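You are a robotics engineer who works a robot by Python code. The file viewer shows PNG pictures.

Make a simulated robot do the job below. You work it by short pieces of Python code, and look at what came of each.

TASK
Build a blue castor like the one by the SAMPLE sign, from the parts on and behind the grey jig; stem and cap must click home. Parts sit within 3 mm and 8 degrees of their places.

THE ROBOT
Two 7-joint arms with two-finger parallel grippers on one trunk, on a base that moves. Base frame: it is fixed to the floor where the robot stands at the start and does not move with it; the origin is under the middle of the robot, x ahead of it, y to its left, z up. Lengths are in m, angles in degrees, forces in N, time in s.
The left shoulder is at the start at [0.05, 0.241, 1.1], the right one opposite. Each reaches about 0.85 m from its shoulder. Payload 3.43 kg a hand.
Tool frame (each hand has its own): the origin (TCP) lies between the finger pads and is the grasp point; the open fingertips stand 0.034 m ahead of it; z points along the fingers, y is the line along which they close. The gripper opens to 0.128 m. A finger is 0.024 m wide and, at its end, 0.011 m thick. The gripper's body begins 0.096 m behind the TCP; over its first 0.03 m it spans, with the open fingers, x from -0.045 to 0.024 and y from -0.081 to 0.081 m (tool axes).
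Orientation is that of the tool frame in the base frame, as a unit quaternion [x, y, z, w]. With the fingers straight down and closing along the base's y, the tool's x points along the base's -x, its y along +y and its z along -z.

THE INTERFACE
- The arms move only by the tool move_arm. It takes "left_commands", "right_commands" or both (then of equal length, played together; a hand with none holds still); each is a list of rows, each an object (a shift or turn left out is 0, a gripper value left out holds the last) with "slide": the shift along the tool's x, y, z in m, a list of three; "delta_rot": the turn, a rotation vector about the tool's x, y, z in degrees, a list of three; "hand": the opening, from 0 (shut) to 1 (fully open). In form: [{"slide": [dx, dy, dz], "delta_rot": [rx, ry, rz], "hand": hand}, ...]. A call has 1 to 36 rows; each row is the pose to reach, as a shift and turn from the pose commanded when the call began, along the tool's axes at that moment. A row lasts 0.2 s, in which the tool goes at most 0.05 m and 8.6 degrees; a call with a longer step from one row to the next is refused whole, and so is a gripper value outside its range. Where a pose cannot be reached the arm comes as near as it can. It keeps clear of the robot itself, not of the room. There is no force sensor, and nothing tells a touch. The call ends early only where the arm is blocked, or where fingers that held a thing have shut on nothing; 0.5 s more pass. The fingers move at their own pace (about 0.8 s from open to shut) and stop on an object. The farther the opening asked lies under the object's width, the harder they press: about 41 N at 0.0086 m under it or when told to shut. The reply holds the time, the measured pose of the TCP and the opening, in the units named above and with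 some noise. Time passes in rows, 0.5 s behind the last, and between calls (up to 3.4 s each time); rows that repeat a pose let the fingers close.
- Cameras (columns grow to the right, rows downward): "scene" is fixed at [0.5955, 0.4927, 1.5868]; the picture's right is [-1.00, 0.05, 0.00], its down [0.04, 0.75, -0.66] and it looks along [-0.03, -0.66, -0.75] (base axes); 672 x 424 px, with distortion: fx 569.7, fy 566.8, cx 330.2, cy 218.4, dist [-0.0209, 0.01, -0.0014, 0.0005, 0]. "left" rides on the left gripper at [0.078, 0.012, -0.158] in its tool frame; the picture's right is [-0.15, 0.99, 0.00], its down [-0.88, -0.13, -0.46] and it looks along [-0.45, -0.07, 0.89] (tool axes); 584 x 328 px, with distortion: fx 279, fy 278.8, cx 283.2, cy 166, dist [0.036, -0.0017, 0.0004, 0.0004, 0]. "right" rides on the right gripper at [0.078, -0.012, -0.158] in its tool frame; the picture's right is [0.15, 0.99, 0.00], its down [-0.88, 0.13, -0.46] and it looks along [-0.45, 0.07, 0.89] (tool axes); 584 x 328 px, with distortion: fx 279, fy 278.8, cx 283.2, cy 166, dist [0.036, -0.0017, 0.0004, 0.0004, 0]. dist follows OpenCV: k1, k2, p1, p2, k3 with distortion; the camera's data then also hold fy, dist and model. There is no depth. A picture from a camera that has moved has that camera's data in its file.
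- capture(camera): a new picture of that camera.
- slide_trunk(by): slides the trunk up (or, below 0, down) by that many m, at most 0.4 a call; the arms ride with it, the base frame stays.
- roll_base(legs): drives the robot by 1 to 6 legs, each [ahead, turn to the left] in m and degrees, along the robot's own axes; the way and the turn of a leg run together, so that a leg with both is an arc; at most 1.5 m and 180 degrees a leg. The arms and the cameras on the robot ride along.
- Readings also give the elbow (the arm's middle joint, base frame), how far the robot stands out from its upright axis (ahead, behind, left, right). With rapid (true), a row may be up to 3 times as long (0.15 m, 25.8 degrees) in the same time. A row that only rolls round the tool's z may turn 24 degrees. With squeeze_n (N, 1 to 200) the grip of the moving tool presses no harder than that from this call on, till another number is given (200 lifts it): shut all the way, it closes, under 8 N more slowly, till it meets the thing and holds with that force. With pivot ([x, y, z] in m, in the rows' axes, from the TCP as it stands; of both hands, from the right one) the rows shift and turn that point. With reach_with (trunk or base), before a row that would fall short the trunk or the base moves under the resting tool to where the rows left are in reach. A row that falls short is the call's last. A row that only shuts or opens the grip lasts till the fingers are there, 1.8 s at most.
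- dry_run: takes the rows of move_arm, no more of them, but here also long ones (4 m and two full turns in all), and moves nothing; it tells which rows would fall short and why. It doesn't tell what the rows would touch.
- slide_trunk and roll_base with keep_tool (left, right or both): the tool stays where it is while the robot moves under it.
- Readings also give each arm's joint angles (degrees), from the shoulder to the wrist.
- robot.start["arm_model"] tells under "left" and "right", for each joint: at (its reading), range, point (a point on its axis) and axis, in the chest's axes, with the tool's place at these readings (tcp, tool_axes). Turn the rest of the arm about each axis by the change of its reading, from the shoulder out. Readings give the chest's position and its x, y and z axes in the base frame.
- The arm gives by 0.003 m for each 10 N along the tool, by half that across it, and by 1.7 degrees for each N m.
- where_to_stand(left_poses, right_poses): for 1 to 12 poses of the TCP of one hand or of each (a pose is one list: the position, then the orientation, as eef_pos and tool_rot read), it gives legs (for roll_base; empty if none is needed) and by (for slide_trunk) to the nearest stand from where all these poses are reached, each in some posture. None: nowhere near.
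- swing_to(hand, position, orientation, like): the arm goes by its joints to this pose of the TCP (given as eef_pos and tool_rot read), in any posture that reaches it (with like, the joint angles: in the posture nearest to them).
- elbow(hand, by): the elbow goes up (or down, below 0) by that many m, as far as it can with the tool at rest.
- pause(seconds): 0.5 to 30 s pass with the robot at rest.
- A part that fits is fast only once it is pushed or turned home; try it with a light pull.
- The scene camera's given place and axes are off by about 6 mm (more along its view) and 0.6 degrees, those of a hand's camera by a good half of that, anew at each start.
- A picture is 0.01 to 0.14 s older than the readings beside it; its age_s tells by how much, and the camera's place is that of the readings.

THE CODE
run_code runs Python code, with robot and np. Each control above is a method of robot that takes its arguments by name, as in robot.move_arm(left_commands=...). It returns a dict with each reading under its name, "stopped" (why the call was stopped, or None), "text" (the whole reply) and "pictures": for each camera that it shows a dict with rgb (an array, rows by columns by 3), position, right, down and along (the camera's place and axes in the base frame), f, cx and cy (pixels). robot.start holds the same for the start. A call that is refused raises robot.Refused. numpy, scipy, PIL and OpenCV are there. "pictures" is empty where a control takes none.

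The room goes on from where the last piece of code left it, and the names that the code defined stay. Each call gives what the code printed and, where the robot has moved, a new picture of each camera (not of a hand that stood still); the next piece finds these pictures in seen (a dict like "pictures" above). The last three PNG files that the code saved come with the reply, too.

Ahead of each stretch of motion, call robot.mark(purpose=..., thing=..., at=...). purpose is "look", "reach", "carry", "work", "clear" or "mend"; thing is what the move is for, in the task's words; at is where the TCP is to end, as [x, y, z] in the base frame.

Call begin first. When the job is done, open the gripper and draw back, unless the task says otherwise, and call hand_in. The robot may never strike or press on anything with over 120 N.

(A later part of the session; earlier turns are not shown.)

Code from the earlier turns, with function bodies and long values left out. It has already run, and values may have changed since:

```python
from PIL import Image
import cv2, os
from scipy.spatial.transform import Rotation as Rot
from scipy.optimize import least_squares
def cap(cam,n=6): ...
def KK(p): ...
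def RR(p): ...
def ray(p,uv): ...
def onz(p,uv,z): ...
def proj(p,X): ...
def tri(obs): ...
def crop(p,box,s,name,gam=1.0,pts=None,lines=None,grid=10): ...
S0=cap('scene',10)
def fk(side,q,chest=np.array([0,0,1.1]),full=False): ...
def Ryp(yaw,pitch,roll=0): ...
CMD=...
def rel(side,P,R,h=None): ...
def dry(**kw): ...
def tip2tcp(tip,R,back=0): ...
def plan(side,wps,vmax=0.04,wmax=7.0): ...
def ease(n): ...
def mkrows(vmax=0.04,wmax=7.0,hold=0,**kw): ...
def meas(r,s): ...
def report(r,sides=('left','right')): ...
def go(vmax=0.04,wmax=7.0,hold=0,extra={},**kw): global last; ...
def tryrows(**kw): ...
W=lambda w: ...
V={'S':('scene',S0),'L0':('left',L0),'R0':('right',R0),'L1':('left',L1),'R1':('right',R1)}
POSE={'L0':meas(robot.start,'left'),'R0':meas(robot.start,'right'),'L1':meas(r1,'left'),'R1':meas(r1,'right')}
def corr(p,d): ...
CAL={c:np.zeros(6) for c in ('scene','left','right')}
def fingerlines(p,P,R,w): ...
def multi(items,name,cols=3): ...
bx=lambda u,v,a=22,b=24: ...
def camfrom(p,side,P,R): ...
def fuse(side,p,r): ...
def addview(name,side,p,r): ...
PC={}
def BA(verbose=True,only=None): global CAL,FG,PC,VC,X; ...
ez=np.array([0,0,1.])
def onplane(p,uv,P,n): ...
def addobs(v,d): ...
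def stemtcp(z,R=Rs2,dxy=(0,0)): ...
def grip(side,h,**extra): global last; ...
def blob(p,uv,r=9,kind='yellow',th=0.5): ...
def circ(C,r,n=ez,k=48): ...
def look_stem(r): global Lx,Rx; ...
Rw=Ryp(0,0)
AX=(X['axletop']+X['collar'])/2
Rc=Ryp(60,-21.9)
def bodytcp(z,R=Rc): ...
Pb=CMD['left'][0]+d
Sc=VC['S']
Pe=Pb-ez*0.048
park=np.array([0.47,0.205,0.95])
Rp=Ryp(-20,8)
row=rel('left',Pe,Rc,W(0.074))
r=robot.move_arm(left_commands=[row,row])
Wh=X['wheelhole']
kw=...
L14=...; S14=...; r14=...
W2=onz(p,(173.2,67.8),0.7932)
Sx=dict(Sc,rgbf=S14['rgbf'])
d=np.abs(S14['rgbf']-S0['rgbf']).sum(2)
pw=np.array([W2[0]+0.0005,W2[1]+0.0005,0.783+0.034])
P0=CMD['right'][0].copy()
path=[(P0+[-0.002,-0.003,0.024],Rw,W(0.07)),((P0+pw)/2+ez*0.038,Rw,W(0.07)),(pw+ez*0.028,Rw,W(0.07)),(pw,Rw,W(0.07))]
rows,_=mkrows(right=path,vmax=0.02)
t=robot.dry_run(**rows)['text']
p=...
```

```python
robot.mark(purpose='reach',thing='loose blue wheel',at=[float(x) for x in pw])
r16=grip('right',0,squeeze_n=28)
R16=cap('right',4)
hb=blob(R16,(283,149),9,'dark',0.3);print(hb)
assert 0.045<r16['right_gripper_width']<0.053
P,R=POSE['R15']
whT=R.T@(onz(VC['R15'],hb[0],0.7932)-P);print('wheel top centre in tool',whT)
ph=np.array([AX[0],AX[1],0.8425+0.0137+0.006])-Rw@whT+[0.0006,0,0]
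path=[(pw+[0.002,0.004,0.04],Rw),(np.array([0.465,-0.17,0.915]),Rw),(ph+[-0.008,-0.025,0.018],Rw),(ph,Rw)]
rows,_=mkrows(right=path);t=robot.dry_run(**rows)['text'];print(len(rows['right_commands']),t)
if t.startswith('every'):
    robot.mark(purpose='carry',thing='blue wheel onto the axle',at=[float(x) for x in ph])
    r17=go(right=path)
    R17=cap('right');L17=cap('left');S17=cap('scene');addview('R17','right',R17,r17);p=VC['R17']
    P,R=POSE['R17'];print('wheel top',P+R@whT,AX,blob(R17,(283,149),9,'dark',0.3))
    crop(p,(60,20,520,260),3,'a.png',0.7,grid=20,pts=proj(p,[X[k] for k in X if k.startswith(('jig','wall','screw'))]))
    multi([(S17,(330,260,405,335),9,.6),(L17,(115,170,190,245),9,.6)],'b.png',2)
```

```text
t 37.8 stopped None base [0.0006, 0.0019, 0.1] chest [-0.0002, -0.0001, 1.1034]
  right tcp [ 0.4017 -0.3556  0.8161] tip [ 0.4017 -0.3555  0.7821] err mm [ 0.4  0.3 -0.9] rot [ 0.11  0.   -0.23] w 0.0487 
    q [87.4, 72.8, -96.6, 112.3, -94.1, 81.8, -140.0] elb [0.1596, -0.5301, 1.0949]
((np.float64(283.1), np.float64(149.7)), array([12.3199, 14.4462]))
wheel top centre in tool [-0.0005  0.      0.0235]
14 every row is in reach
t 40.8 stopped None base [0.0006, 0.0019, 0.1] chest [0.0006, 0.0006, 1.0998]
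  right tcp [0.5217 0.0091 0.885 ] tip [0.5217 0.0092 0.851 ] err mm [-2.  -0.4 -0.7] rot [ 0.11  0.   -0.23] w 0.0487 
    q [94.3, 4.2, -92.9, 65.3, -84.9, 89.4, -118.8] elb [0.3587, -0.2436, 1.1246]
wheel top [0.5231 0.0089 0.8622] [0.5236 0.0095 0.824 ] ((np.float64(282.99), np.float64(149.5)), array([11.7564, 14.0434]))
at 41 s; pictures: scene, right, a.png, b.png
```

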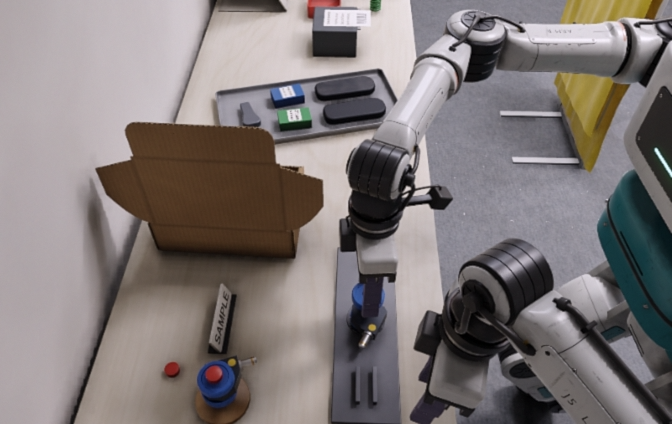

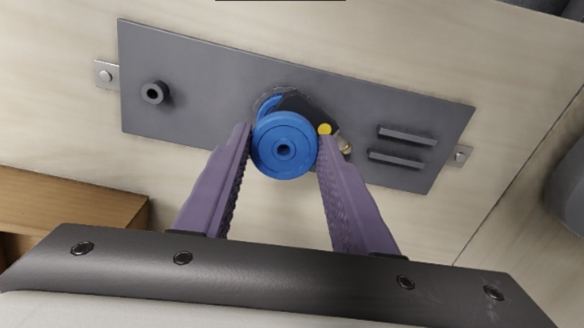

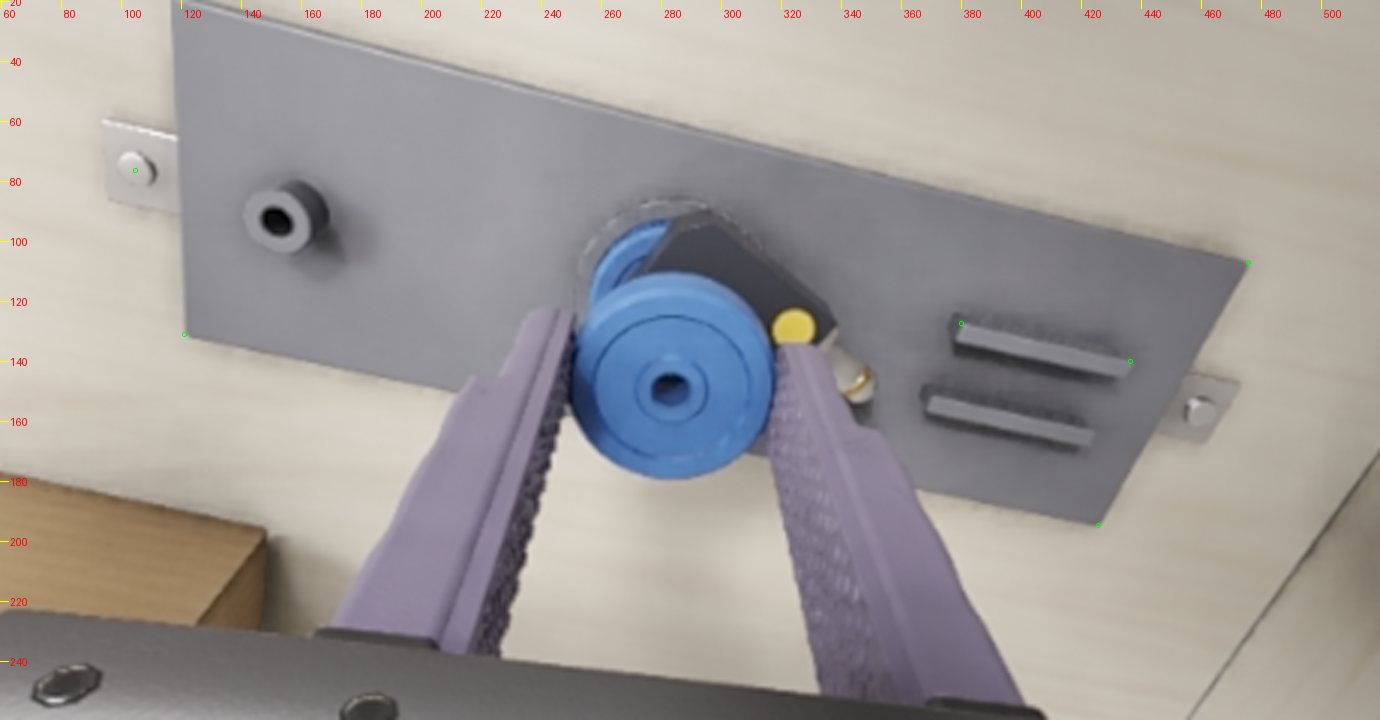

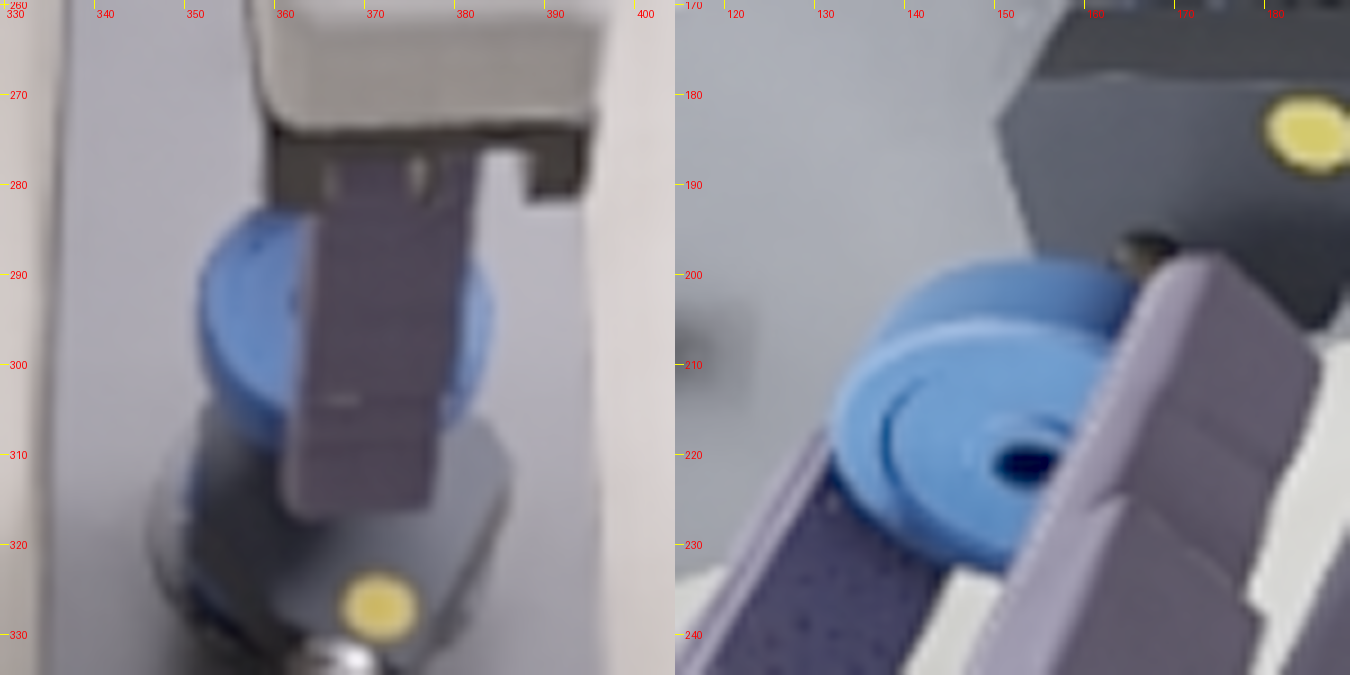

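```python
def edgefit(p,A,B,n=25,half=3.0,t0=0.1,t1=0.9):
    # sub-pixel edge points near the image of the 3D segment A-B
    g=cv2.GaussianBlur(p['rgbf'].astype(np.float32),(0,0),0.5);out=[]
    for t in np.linspace(t0,t1,n):
        q=proj(p,[A+(B-A)*t,A+(B-A)*(t+0.01)]);d=q[1]-q[0];d/=np.linalg.norm(d);nn=np.array([-d[1],d[0]])
        s=np.arange(-half,half+.01,.1);pts=(q[0]+np.outer(s,nn)).astype(np.float32)
        v=cv2.remap(g,pts[None,:,0],pts[None,:,1],cv2.INTER_CUBIC)[0];gr=np.linalg.norm(v[4:]-v[:-4],axis=1)
        out.append((s[2+np.argmax(gr)],gr.max()))
    return np.array(out)
p=VC['R17']
ks=['jig_nr','jig_fr','jig_nl','jig_fl','screwR','wall_r']
multi([(p,bx(*proj(p,X[k])[0],16,16),12,.7,dict(pts=proj(p,X[k]),grid=5)) for k in ks],'a.png')
Lc=dict(VC['L14'],rgbf=L17['rgbf'])
multi([(Lc,bx(*proj(Lc,X[k])[0],16,16),12,.7,dict(pts=proj(Lc,X[k]),grid=5)) for k in ks[:5]]+[(VC['L14'],bx(160,205,16,16),12,.7,dict(pts=proj(Lc,X['axletop']),grid=5))],'b.png')
print(blob(L14,(185,184),7),blob(L17,(185,184),7))
multi([(R17,bx(283,149,20,20),16,.7,dict(grid=5)),(L17,bx(153,220,20,20),16,.7,dict(grid=5))],'c.png',2)
```

```text
((np.float64(184.69), np.float64(183.8)), array([7.0393, 9.1314])) ((np.float64(185.38), np.float64(184.38)), array([7.0019, 9.2234]))
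at 41 s; pictures: a.png, b.png, c.png
```

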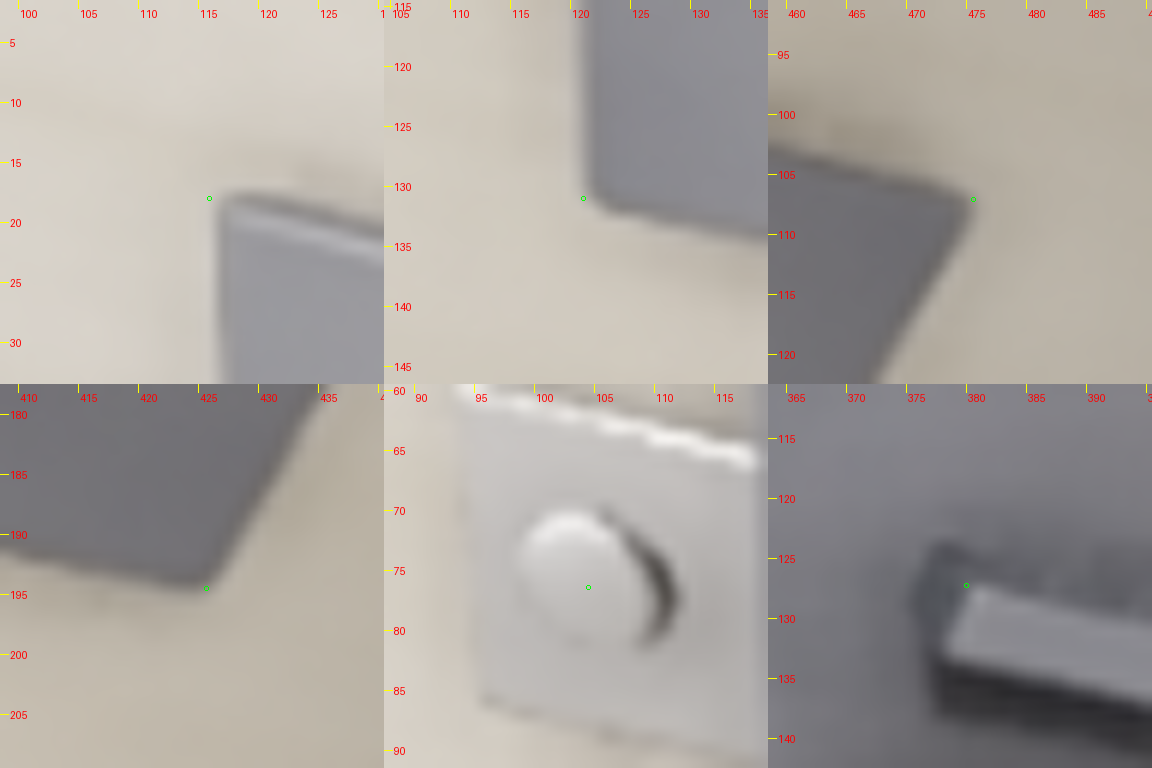

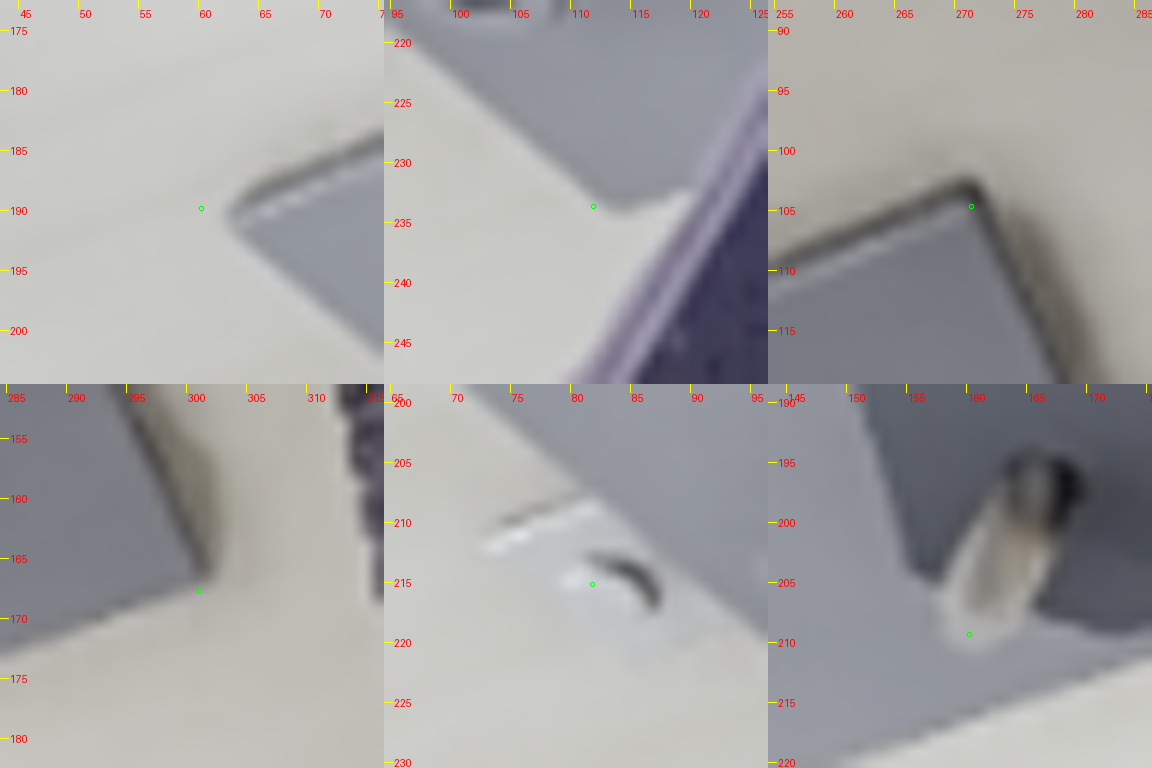

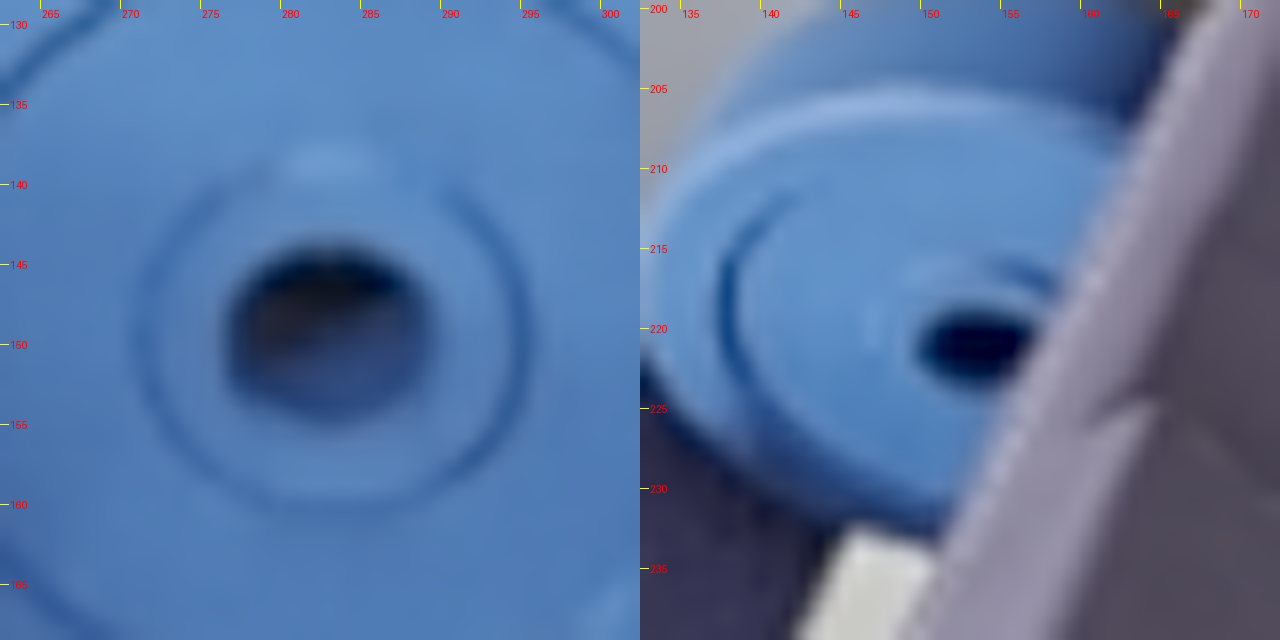

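```python
for v in ('L12','L13','L14','R14','R15','L10'): V.pop(v,None)
addview('L17','left',L17,r17)
addobs('R17',{'jig_nr':(116.4,17.9),'jig_fr':(121.4,131.7),'jig_nl':(476.1,106.7),'jig_fl':(426,195.3),'screwR':(103.9,76.3),'wall_r':(380.4,127),'wh':(283.0,149.4)})
addobs('L17',{'jig_nr':(62.2,190.9),'jig_fr':(113.4,234.7),'jig_nl':(271.8,104.3),'jig_fl':(302.3,166.9),'axletop':(161.4,209.4),'wh':(153.7,221.2)})
BA(only=['R17','L17'])
print('offset',X['wh']-X['axletop'],'kin',PC['R17'][0]+PC['R17'][1]@whT-X['axletop'])
print('scene centre u',proj(VC['S'],X['wh']-ez*0.003),'seen',(351.5+384.5)/2)
```

```text
cost 136.07513344124843 267 finger [0.0116 0.0338 0.0015]
scene [-4.3 -2.7  6.2] [ 0.09 -0.22  0.32]
left [-1.7 -1.2 -0.4] [ 0.03  0.17 -0.01]
right [ 1.1 -1.7 -0.1] [-0.37 -0.27 -0.01]
L0 fit-read [ 0.7 -0.2  0. ] fit-cmd [0.8 0.2 0.1] [-0.06 -0.11 -0.03]
R0 fit-read [-0.3  0.8  0.5] fit-cmd [ 0.2 -0.3 -0.1] [ 0.18 -0.04  0.02]
L1 fit-read [-0.1 -0.4  0.3] fit-cmd [ 0.1  0.5 -0.1] [-0.1  -0.15  0.06]
R1 fit-read [-0.7 -0.  -0. ] fit-cmd [-1.5 -1.  -1. ] [ 0.1  -0.1  -0.18]
L2 fit-read [ 0.   0.2 -0. ] fit-cmd [ 1.5  0.5 -0.1] [0.01 0.17 0.2 ]
R2 fit-read [ 0.1 -0.1 -0.7] fit-cmd [-0.2 -0.4  0.3] [ 0.03  0.01 -0.31]
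R3 fit-read [-0.3  0.4  0.4] fit-cmd [-0.8  0.1  0.4] [ 0.09 -0.25 -0.12]
R7 fit-read [0.  0.1 0. ] fit-cmd [ 0.8 -0.7  0. ] [ 0.13 -0.12  0.28]
L8 fit-read [ 0.4  0.2 -0.6] fit-cmd [ 0.   1.3 -0.4] [0.27 0.11 0.01]
R17 fit-read [ 0.1 -0.1 -0.3] fit-cmd [-1.1 -0.8 -0.4] [ 0.08 -0.05 -0.23]
L17 fit-read [ 0.1 -0.8  0.4] fit-cmd [ 1.3 -0.6  0.2] [-0.17  0.05 -0.22]
finger rms 0.32641129157311854
axletop [0.5236 0.0095 0.8424] {'S': (0.0, 0.1), 'L0': (-0.2, -0.3), 'R0': (0.1, 0.1), 'L1': (0.0, 0.4), 'R1': (0.4, -0.1), 'L2': (-0.6, -0.7), 'R2': (0.0, 0.2), 'L8': (0.3, -0.0), 'L17': (-0.0, 0.2)}
jig_nr [ 0.4616 -0.1345  0.7866] {'S': (-0.3, -0.4), 'L0': (0.3, -0.1), 'R0': (-0.1, 0.0), 'L1': (-0.2, -0.2), 'R1': (-0.1, 0.3), 'R2': (0.5, -0.0), 'R17': (-0.3, 0.2), 'L17': (-0.3, -0.1)}
jig_fr [ 0.5594 -0.1434  0.7867] {'S': (-0.1, -0.5), 'R0': (-0.1, -0.3), 'L1': (0.3, -0.5), 'R1': (0.1, 0.2), 'R2': (-0.1, 0.3), 'R17': (-0.2, -0.3), 'L17': (0.3, -0.3)}
jig_nl [0.4898 0.1825 0.7866] {'L0': (0.0, -0.2), 'L1': (-0.1, 0.2), 'R1': (-0.0, -0.2), 'L2': (0.0, -0.0), 'R3': (0.1, -0.0), 'R17': (0.0, 0.4), 'L17': (-0.1, -0.2)}
jig_fl [0.588  0.1738 0.7867] {'L0': (-0.1, 0.1), 'L1': (-0.1, 0.4), 'R1': (-0.4, 0.1), 'L2': (0.2, -0.2), 'R2': (0.1, 0.0), 'L8': (0.2, -0.1), 'R17': (0.1, -0.5), 'L17': (-0.2, 0.2)}
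screwR [ 0.5095 -0.1518  0.7856] {'S': (0.2, 0.0), 'R0': (0.1, 0.5), 'R1': (-0.0, -0.1), 'L1': (-0.1, 0.6), 'R2': (-0.1, -0.3), 'R17': (0.3, 0.1)}
wall_r [0.5167 0.0977 0.7984] {'L1': (0.3, -0.6), 'R1': (0.2, 0.2), 'L2': (-0.3, -0.1), 'R2': (-0.4, 0.1), 'R3': (0.3, -0.1), 'L8': (-0.1, 0.2), 'R17': (0.0, 0.2)}
wh [0.5223 0.0086 0.8629] {'R17': (-0.0, -0.2), 'L17': (0.2, 0.4)}
offset [-0.0013 -0.0009  0.0204] kin [-0.0004 -0.0007  0.0194]
scene centre u [[368.0382 293.8443]] seen 368.0
at 41 s; pictures: none, as the robot has not moved
```

```python
Pw=CMD['right'][0]+[0.001,0.0008,0]
robot.mark(purpose='carry',thing='blue wheel down the axle onto the body',at=[float(x) for x in Pw-ez*0.031])
r18=go(right=[(Pw-ez*0.002,Rw),(Pw-ez*0.012,Rw)],vmax=0.004)
R18=cap('right',3);e=fuse('right',R18,r18)[0]-CMD['right'][0];print(e)
crop(R18,bx(283,140,50,55),8,'a.png',.7)
if e[2]<0.0013:
    r19=go(right=[(Pw-ez*0.031,Rw)],vmax=0.007)
    R19=cap('right',3);L19=cap('left',4);e=fuse('right',R19,r19)[0]-CMD['right'][0];print(e)
    multi([(R19,bx(283,145,45,45),8,.7),(L19,bx(165,200,45,45),8,.7)],'b.png',2)
```

```text
t 42.1 stopped None base [0.0006, 0.0019, 0.1] chest [0.0006, 0.0006, 1.0998]
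  right tcp [0.5244 0.01   0.8735] tip [0.5243 0.0101 0.8395] err mm [-0.3 -0.3 -0.2] rot [ 0.23  0.11 -0.23] w 0.0486 
    q [93.2, 4.0, -93.4, 64.7, -85.6, 88.4, -119.2] elb [0.361, -0.2443, 1.1163]
[ 0.0002 -0.0008  0.0004]
t 43.4 stopped None base [0.0006, 0.0019, 0.1] chest [0.0005, 0.0006, 1.0998]
  right tcp [0.5245 0.0099 0.8574] tip [0.5244 0.01   0.8234] err mm [-0.2 -0.4  2.7] rot [ 0.11  0.11 -0.23] w 0.0486 
    q [91.6, 4.0, -94.3, 64.9, -86.7, 86.8, -119.0] elb [0.3603, -0.2413, 1.1039]
[ 0.0004 -0.0009  0.0024]
at 43 s; pictures: scene, right, a.png, b.png
```

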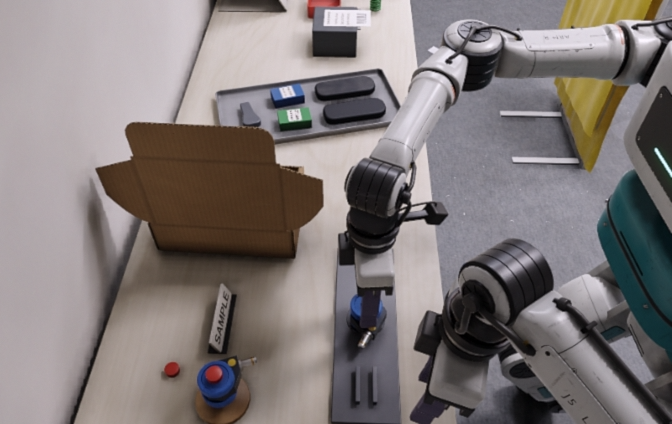

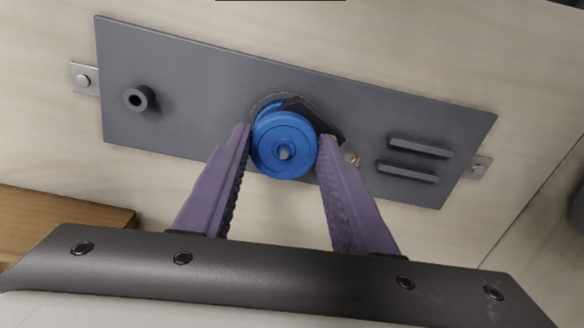

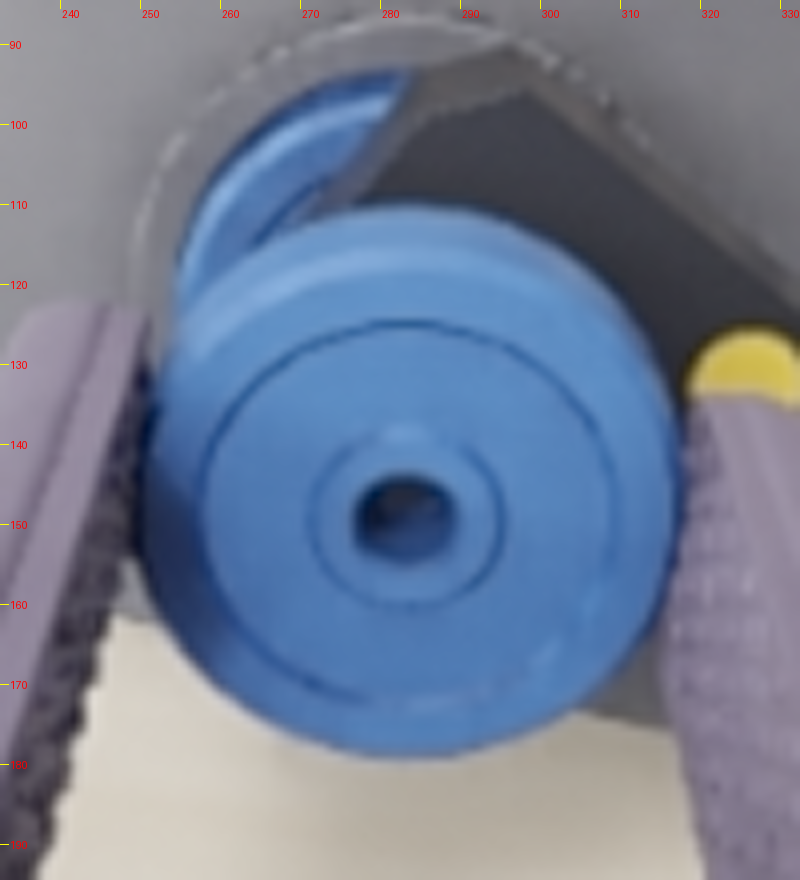

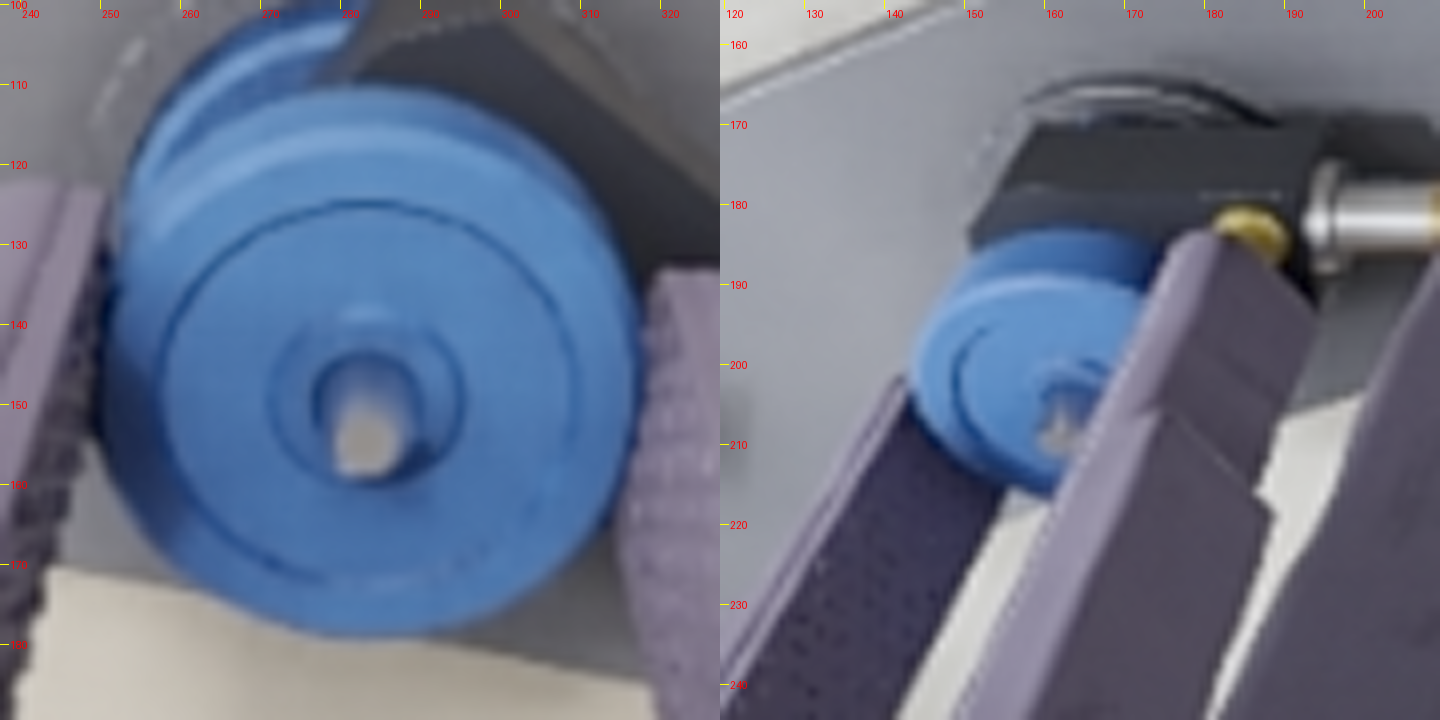

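```python
th=np.radians(-12);Lg=0.165
Tb=np.array([Lg*np.sin(th)/th,Lg*(1-np.cos(th))/th,0]);Rz=Rot.from_euler('z',th).as_matrix()
prk=Rz.T@(np.array([0.465,-0.225,0.925])-Tb);Rrk=Rz.T@Ryp(15,12);print(prk)
Pe=Pw-ez*0.028
robot.mark(purpose='clear',thing='blue wheel',at=[float(x) for x in prk])
row=rel('right',Pe,Rw,W(0.066))
r=robot.move_arm(right_commands=[row,row]);CMD['right']=[Pe,Rw,W(0.066)];report(r,['right'])
assert r['right_gripper_width']>0.06
path=[(Pe+[-0.002,-0.002,0.04],Rw),(Pe+[-0.05,-0.04,0.065],Ryp(6,3)),(prk,Rrk)]
rows,_=mkrows(right=path);t=robot.dry_run(**rows)['text'];print(len(rows['right_commands']),t)
if t.startswith('every'):
    r20=go(right=path)
    S20=cap('scene');L20=cap('left')
    multi([(S20,(330,280,405,355),9,.6),(L20,(130,160,205,235),9,.6)],'a.png',2)
    print(blob(S20,(171,369),12,'red'),blob(S0,(171,369),12,'red'))
```

```text
[ 0.3378 -0.1406  0.925 ]
t 44.4 stopped None base [0.0006, 0.0019, 0.1] chest [0.0006, 0.0006, 1.0998]
  right tcp [0.5237 0.0109 0.8588] tip [0.5238 0.011  0.8248] err mm [-1.   0.6  1.1] rot [ 0.11 -0.11 -0.11] w 0.0656 
    q [91.8, 3.9, -94.2, 64.7, -86.6, 86.9, -119.2] elb [0.3609, -0.2414, 1.1106]
11 every row is in reach
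t 47.0 stopped None base [0.0006, 0.0019, 0.1] chest [0.0006, 0.0005, 1.0996]
  right tcp [ 0.3381 -0.1406  0.9228] tip [ 0.3444 -0.1371  0.8896] err mm [ 0.3  0.  -2.2] rot [ 0.44 -0.05  0.02] w 0.0656 
    q [100.4, 49.4, -87.8, 136.9, -88.5, 85.8, -119.0] elb [0.2633, -0.4677, 1.1382]
((np.float64(171.48), np.float64(368.41)), array([13.1965, 14.8999])) ((np.float64(171.37), np.float64(368.35)), array([13.0041, 14.8714]))
at 47 s; pictures: scene, right, a.png
```

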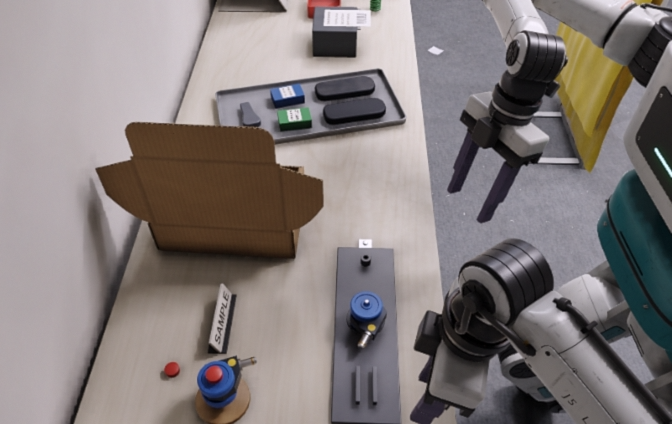

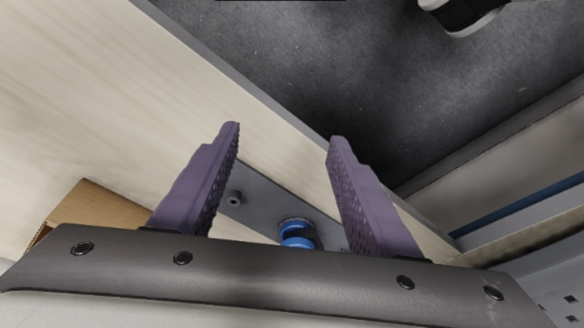

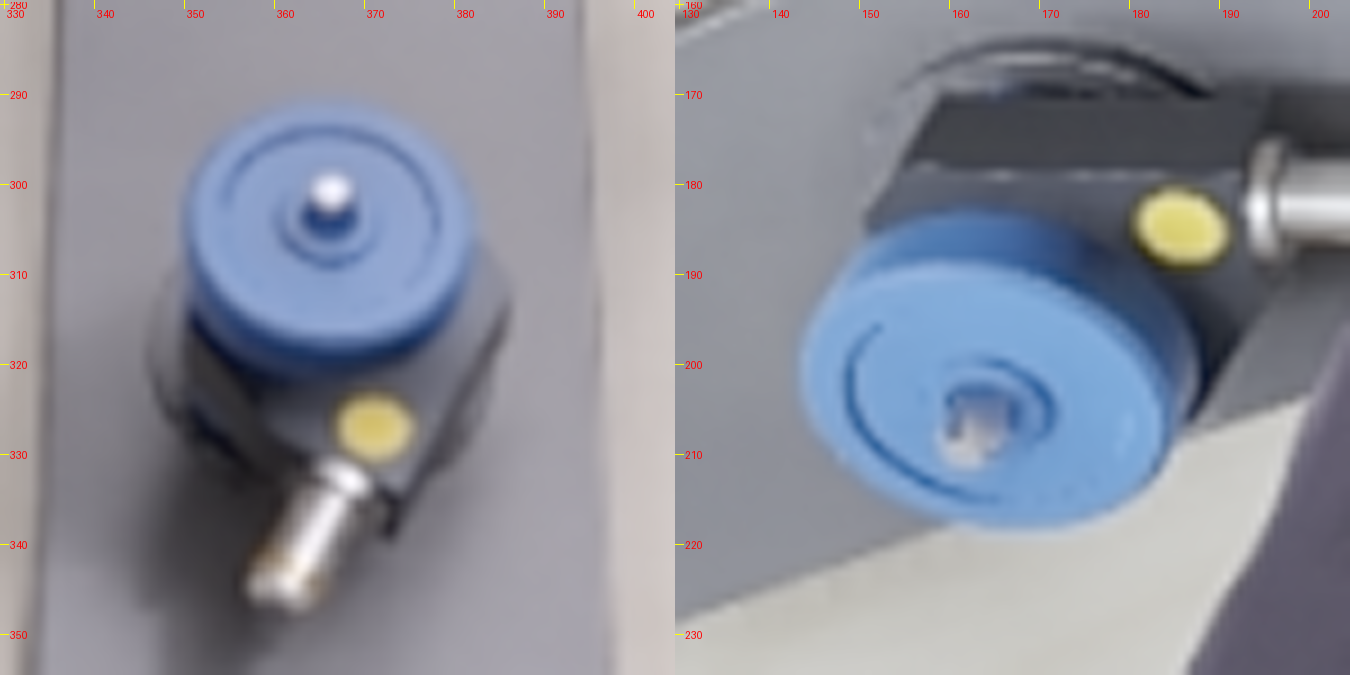

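```python
p=corr(seen['right'],CAL['right']);print('skirting',onz(p,(395,188),0),onz(p,(584,88),0))
assert onz(p,(395,188),0)[1]>0.6
CP=X['cap'].copy();print(CP)
robot.mark(purpose='reach',thing='red cap',at=[float(CP[0]),float(CP[1]),0.816])
r21=robot.roll_base(legs=[[0.165,-12]]);print(r21['text'])
b0=r20['robot x, y, heading'];b1=r21['robot x, y, heading']
Rz=Rot.from_euler('z',b1[2]-b0[2],degrees=True).as_matrix()
for s in CMD:
    CMD[s][0]=Rz@(CMD[s][0]-[b0[0],b0[1],0])+[b1[0],b1[1],0];CMD[s][1]=Rz@CMD[s][1]
report(r21)
L21=cap('left');R21=cap('right');S21=cap('scene');addview('L21','left',L21,r21);addview('R21','right',R21,r21)
st=[X[k] for k in X if k.startswith(('jig','wall','screw','axletop','sdot','scap','cap'))]
crop(VC['L21'],(0,0,584,328),2,'a.png',.7,grid=20,pts=proj(VC['L21'],st))
crop(VC['R21'],(0,0,584,328),2,'b.png',.7,grid=20,pts=proj(VC['R21'],st))
```

```text
skirting [0.7567 0.8243 0.    ] [-0.0049  0.9644  0.    ]
[0.8247 0.0791 0.7895]
time: 48.7
left_eef_pos: [0.6658, 0.0896, 0.9497]
left_tool_rot: [0.273, 0.959, -0.021, 0.067]
left_gripper_width: 0.0411
left_joint angles: [92.3, 47.4, -77.5, 105.5, 90.5, -96.9, 37.9]
left_elbow: [0.5223, 0.3769, 1.1143]
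right_eef_pos: [0.465, -0.2229, 0.9228]
right_tool_rot: [-0.132, 0.986, 0.015, 0.104]
right_gripper_width: 0.0656
right_joint angles: [100.4, 49.3, -87.8, 136.8, -88.4, 85.9, -118.9]
right_elbow: [0.3283, -0.5255, 1.1404]
trunk travel left (down, up): [-0.271, 0.13]
robot x, y, heading: [0.1593, -0.0173, -11.4]
stands out: [0.507, 0.28, 0.523, 0.523]
chest position: [0.1633, -0.0173, 1.0993]
chest axes: [[0.9797, -0.2006, -0.0001], [0.2006, 0.9797, 0.0], [0.0001, 0.0, 1.0]]
t 48.7 stopped None base [0.1593, -0.0173, -11.4] chest [0.1633, -0.0173, 1.0993]
  left tcp [0.6658 0.0896 0.9497] tip [0.6698 0.087  0.916 ] err mm [ 6.   1.5 -0.3] rot [-0.21  0.07 -0.3 ] w 0.0411 
    q [92.3, 47.4, -77.5, 105.5, 90.5, -96.9, 37.9] elb [0.5223, 0.3769, 1.1143]
  right tcp [ 0.465  -0.2229  0.9228] tip [ 0.4718 -0.221   0.8896] err mm [ 3.7  1.3 -2.2] rot [ 0.13 -0.02 -0.24] w 0.0656 
    q [100.4, 49.3, -87.8, 136.8, -88.4, 85.9, -118.9] elb [0.3283, -0.5255, 1.1404]
at 49 s; pictures: scene, right, left, a.png, b.png
```

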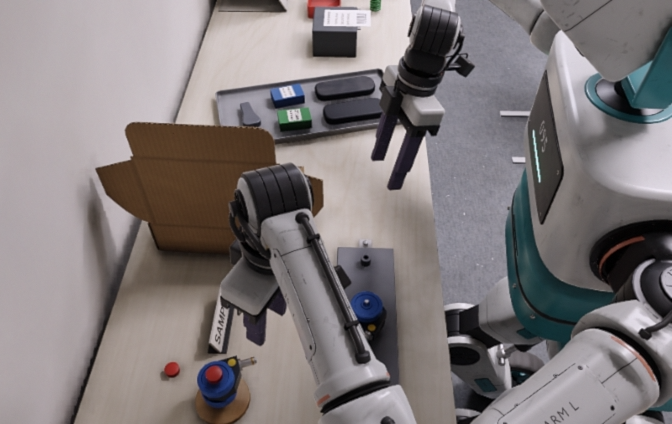

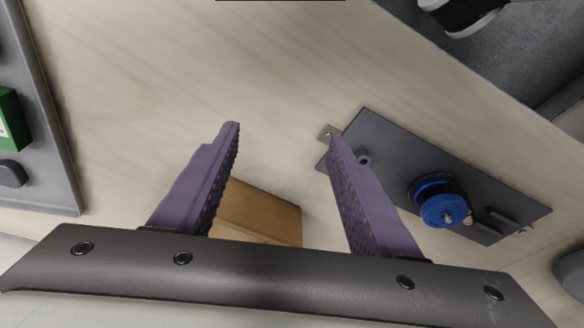

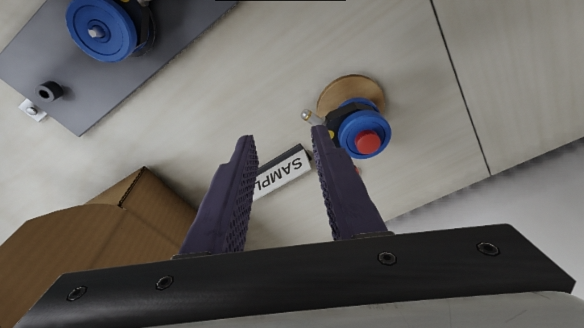

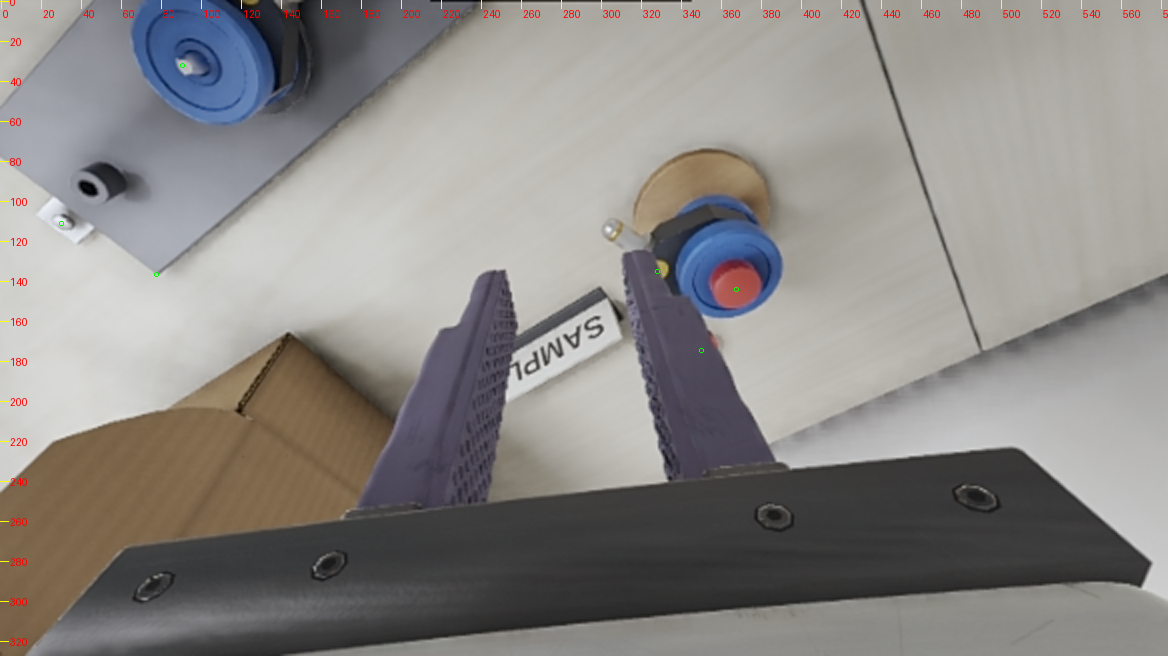

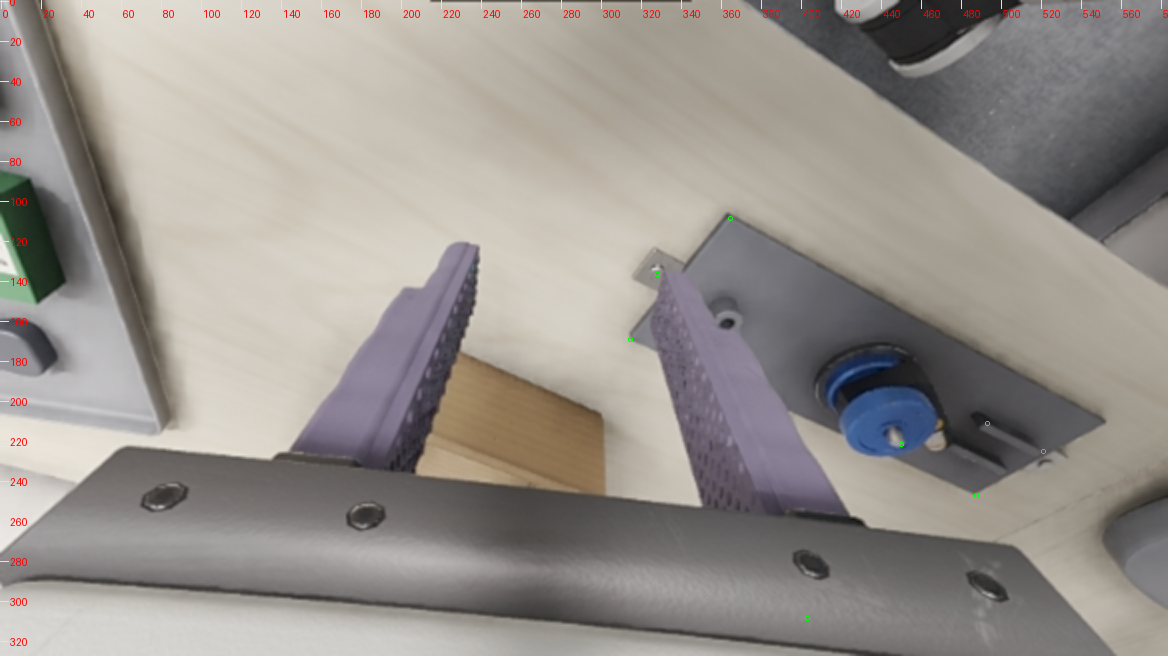

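```python
print('flap corner',tri([(VC['L21'],(25,220)),(VC['S'],(322,205))]),'hinge',tri([(VC['L21'],(122,207)),(VC['S'],(286,230))]))
print('lid crease',tri([(VC['L21'],(84,257)),(VC['S'],(282,195))]))
ks=[('L21','jig_fr'),('L21','axletop'),('L21','scap'),('L21','screwR'),('R21','jig_nr'),('R21','jig_fr'),('R21','jig_nl'),('R21','axletop')]
multi([(VC[v],bx(*proj(VC[v],X[k])[0],16,16),11,.7,dict(pts=proj(VC[v],X[k]),grid=5)) for v,k in ks],'a.png',4)
```

```text
flap corner (array([ 0.5844, -0.125 ,  0.9184]), [array([1.2, 0.5]), array([ 0.6, -0. ])]) hinge (array([ 0.6462, -0.1422,  0.8414]), [array([1.5, 0. ]), array([ 0.7, -0.5])])
lid crease (array([ 0.649 , -0.1746,  0.8943]), [array([2. , 0.1]), array([ 0.9, -0.4])])
at 49 s; pictures: a.png
```

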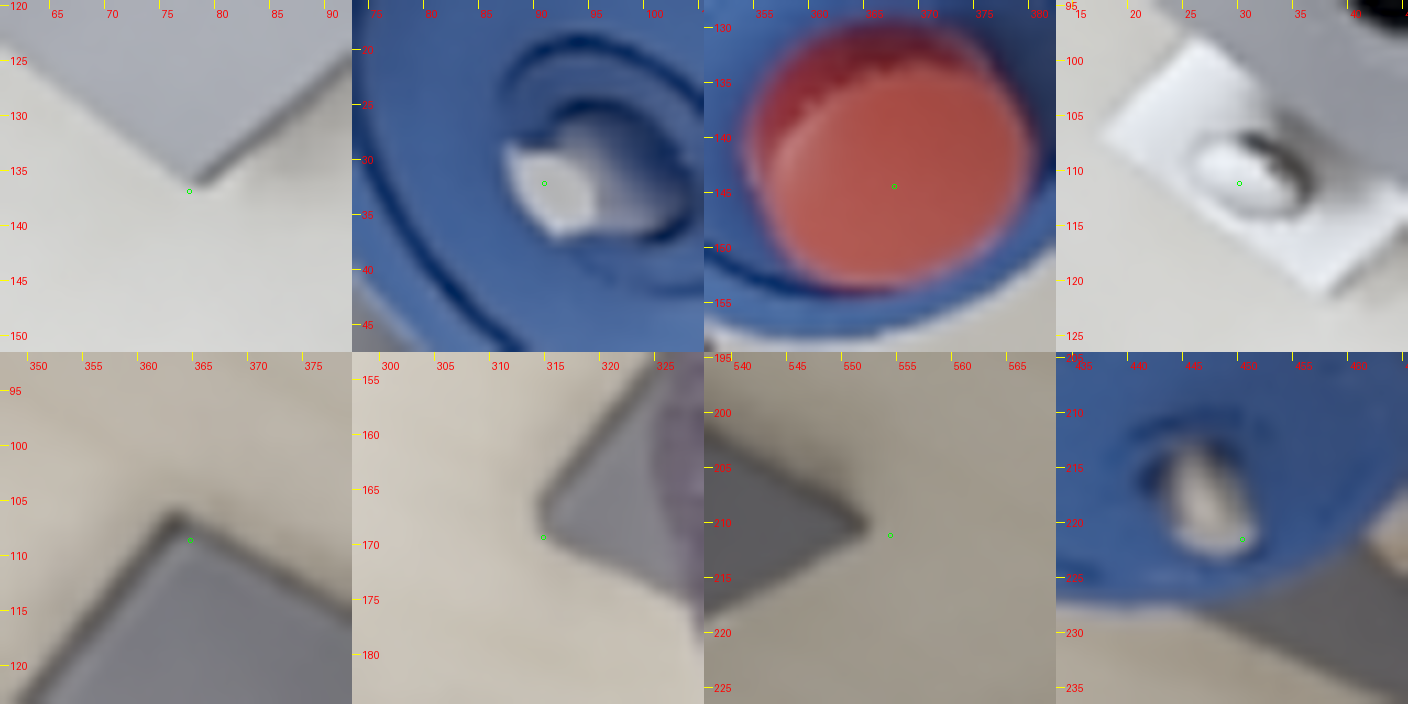

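```python
def locate(side,p,r,obs,sxy=0.002,shift=np.zeros(3)):
    P,R=fuse(side,p,r);P=P+shift
    def mk(e):
        Pn,Rn=P+e[:3],Rot.from_rotvec(e[3:]).as_matrix()@R
        return Pn,Rn,corr(camfrom(p,side,Pn,Rn),CAL[side])
    def f(e):
        c=mk(e)[2];return np.r_[e/np.r_[sxy,sxy,.0005,np.radians([.08,.08,.25])],np.concatenate([(proj(c,X[k])[0]-uv)/.3 for k,uv in obs.items()]+[[]])]
    s=least_squares(f,np.zeros(6),x_scale=1e-3);print('locate',side,np.round((s.x[:3]+shift)*1e3,1),np.round(np.degrees(s.x[3:]),2),'res px',np.round(s.fun[6:]*.3,1))
    return mk(s.x)
V.pop('L21');V.pop('R21')
PL,RL,cL21=locate('left',L21,r21,{'jig_fr':(78,136.7),'axletop':(91.8,32.7),'scap':(368.3,143.5),'screwR':(30.6,110.9)})
PR,RRr,cR21=locate('right',R21,r21,{'jig_nr':(363.7,107.3),'jig_fr':(313.7,168.8),'jig_nl':(553.2,210.3),'axletop':(449,221.3)})
CMD['left'][:2]=[PL,RL];CMD['right'][:2]=[PR,RRr]
Rk=Ryp(-20,0)
pk=np.array([CP[0],CP[1],0.812+0.034])
path=[(np.array([0.795,0.08,0.935]),Ryp(-22,2),W(0.042)),(pk+[-0.002,0,0.04],Rk,W(0.042)),(pk,Rk,W(0.042))]
rows,_=mkrows(left=path+[(pk-ez*0.033,Rk)],vmax=0.035);t=robot.dry_run(**rows)['text'];print(len(rows['left_commands']),t)
if t.startswith('every'):
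    robot.mark(purpose='reach',thing='red cap',at=[float(CP[0]),float(CP[1]),0.816])
    r22=go(left=path,vmax=0.035)
    L22=cap('left');S22=cap('scene')
    shift=PL-POSE['L21'][0];shift[2]=0
    P,R,c=locate('left',L22,r22,{},shift=shift)
    crop(c,(0,0,584,328),2,'a.png',.7,grid=20,pts=proj(c,st))
    crop(c,bx(*proj(c,CP)[0],50,40),12,'b.png',.7,lines=[proj(c,circ(CP,.011))])
```

```text
locate left [-0.2 -0.5  0.5] [ 0.02 -0.06 -0.07] res px [ 0.2  0.2 -0.2 -0.6 -0.1  0.4  0.1  0.3]
locate right [ 0.5  1.7 -0. ] [ 0.05 -0.    0.08] res px [-0.2  0.4 -0.  -0.2  0.   0.3  0.2 -0.5]
11 every row is in reach
t 51.1 stopped None base [0.1652, -0.0156, -11.6] chest [0.1638, -0.0173, 1.0993]
  left tcp [0.8267 0.0801 0.847 ] tip [0.8267 0.0802 0.813 ] err mm [2. 1. 1.] rot [ 0.25  0.07 -0.15] w 0.0411 
    q [86.1, 20.0, -84.3, 43.5, 84.2, -90.6, 14.8] elb [0.5698, 0.2335, 1.082]
locate left [-0.2 -0.5  0. ] [0. 0. 0.] res px []
at 51 s; pictures: scene, left, a.png, b.png
```

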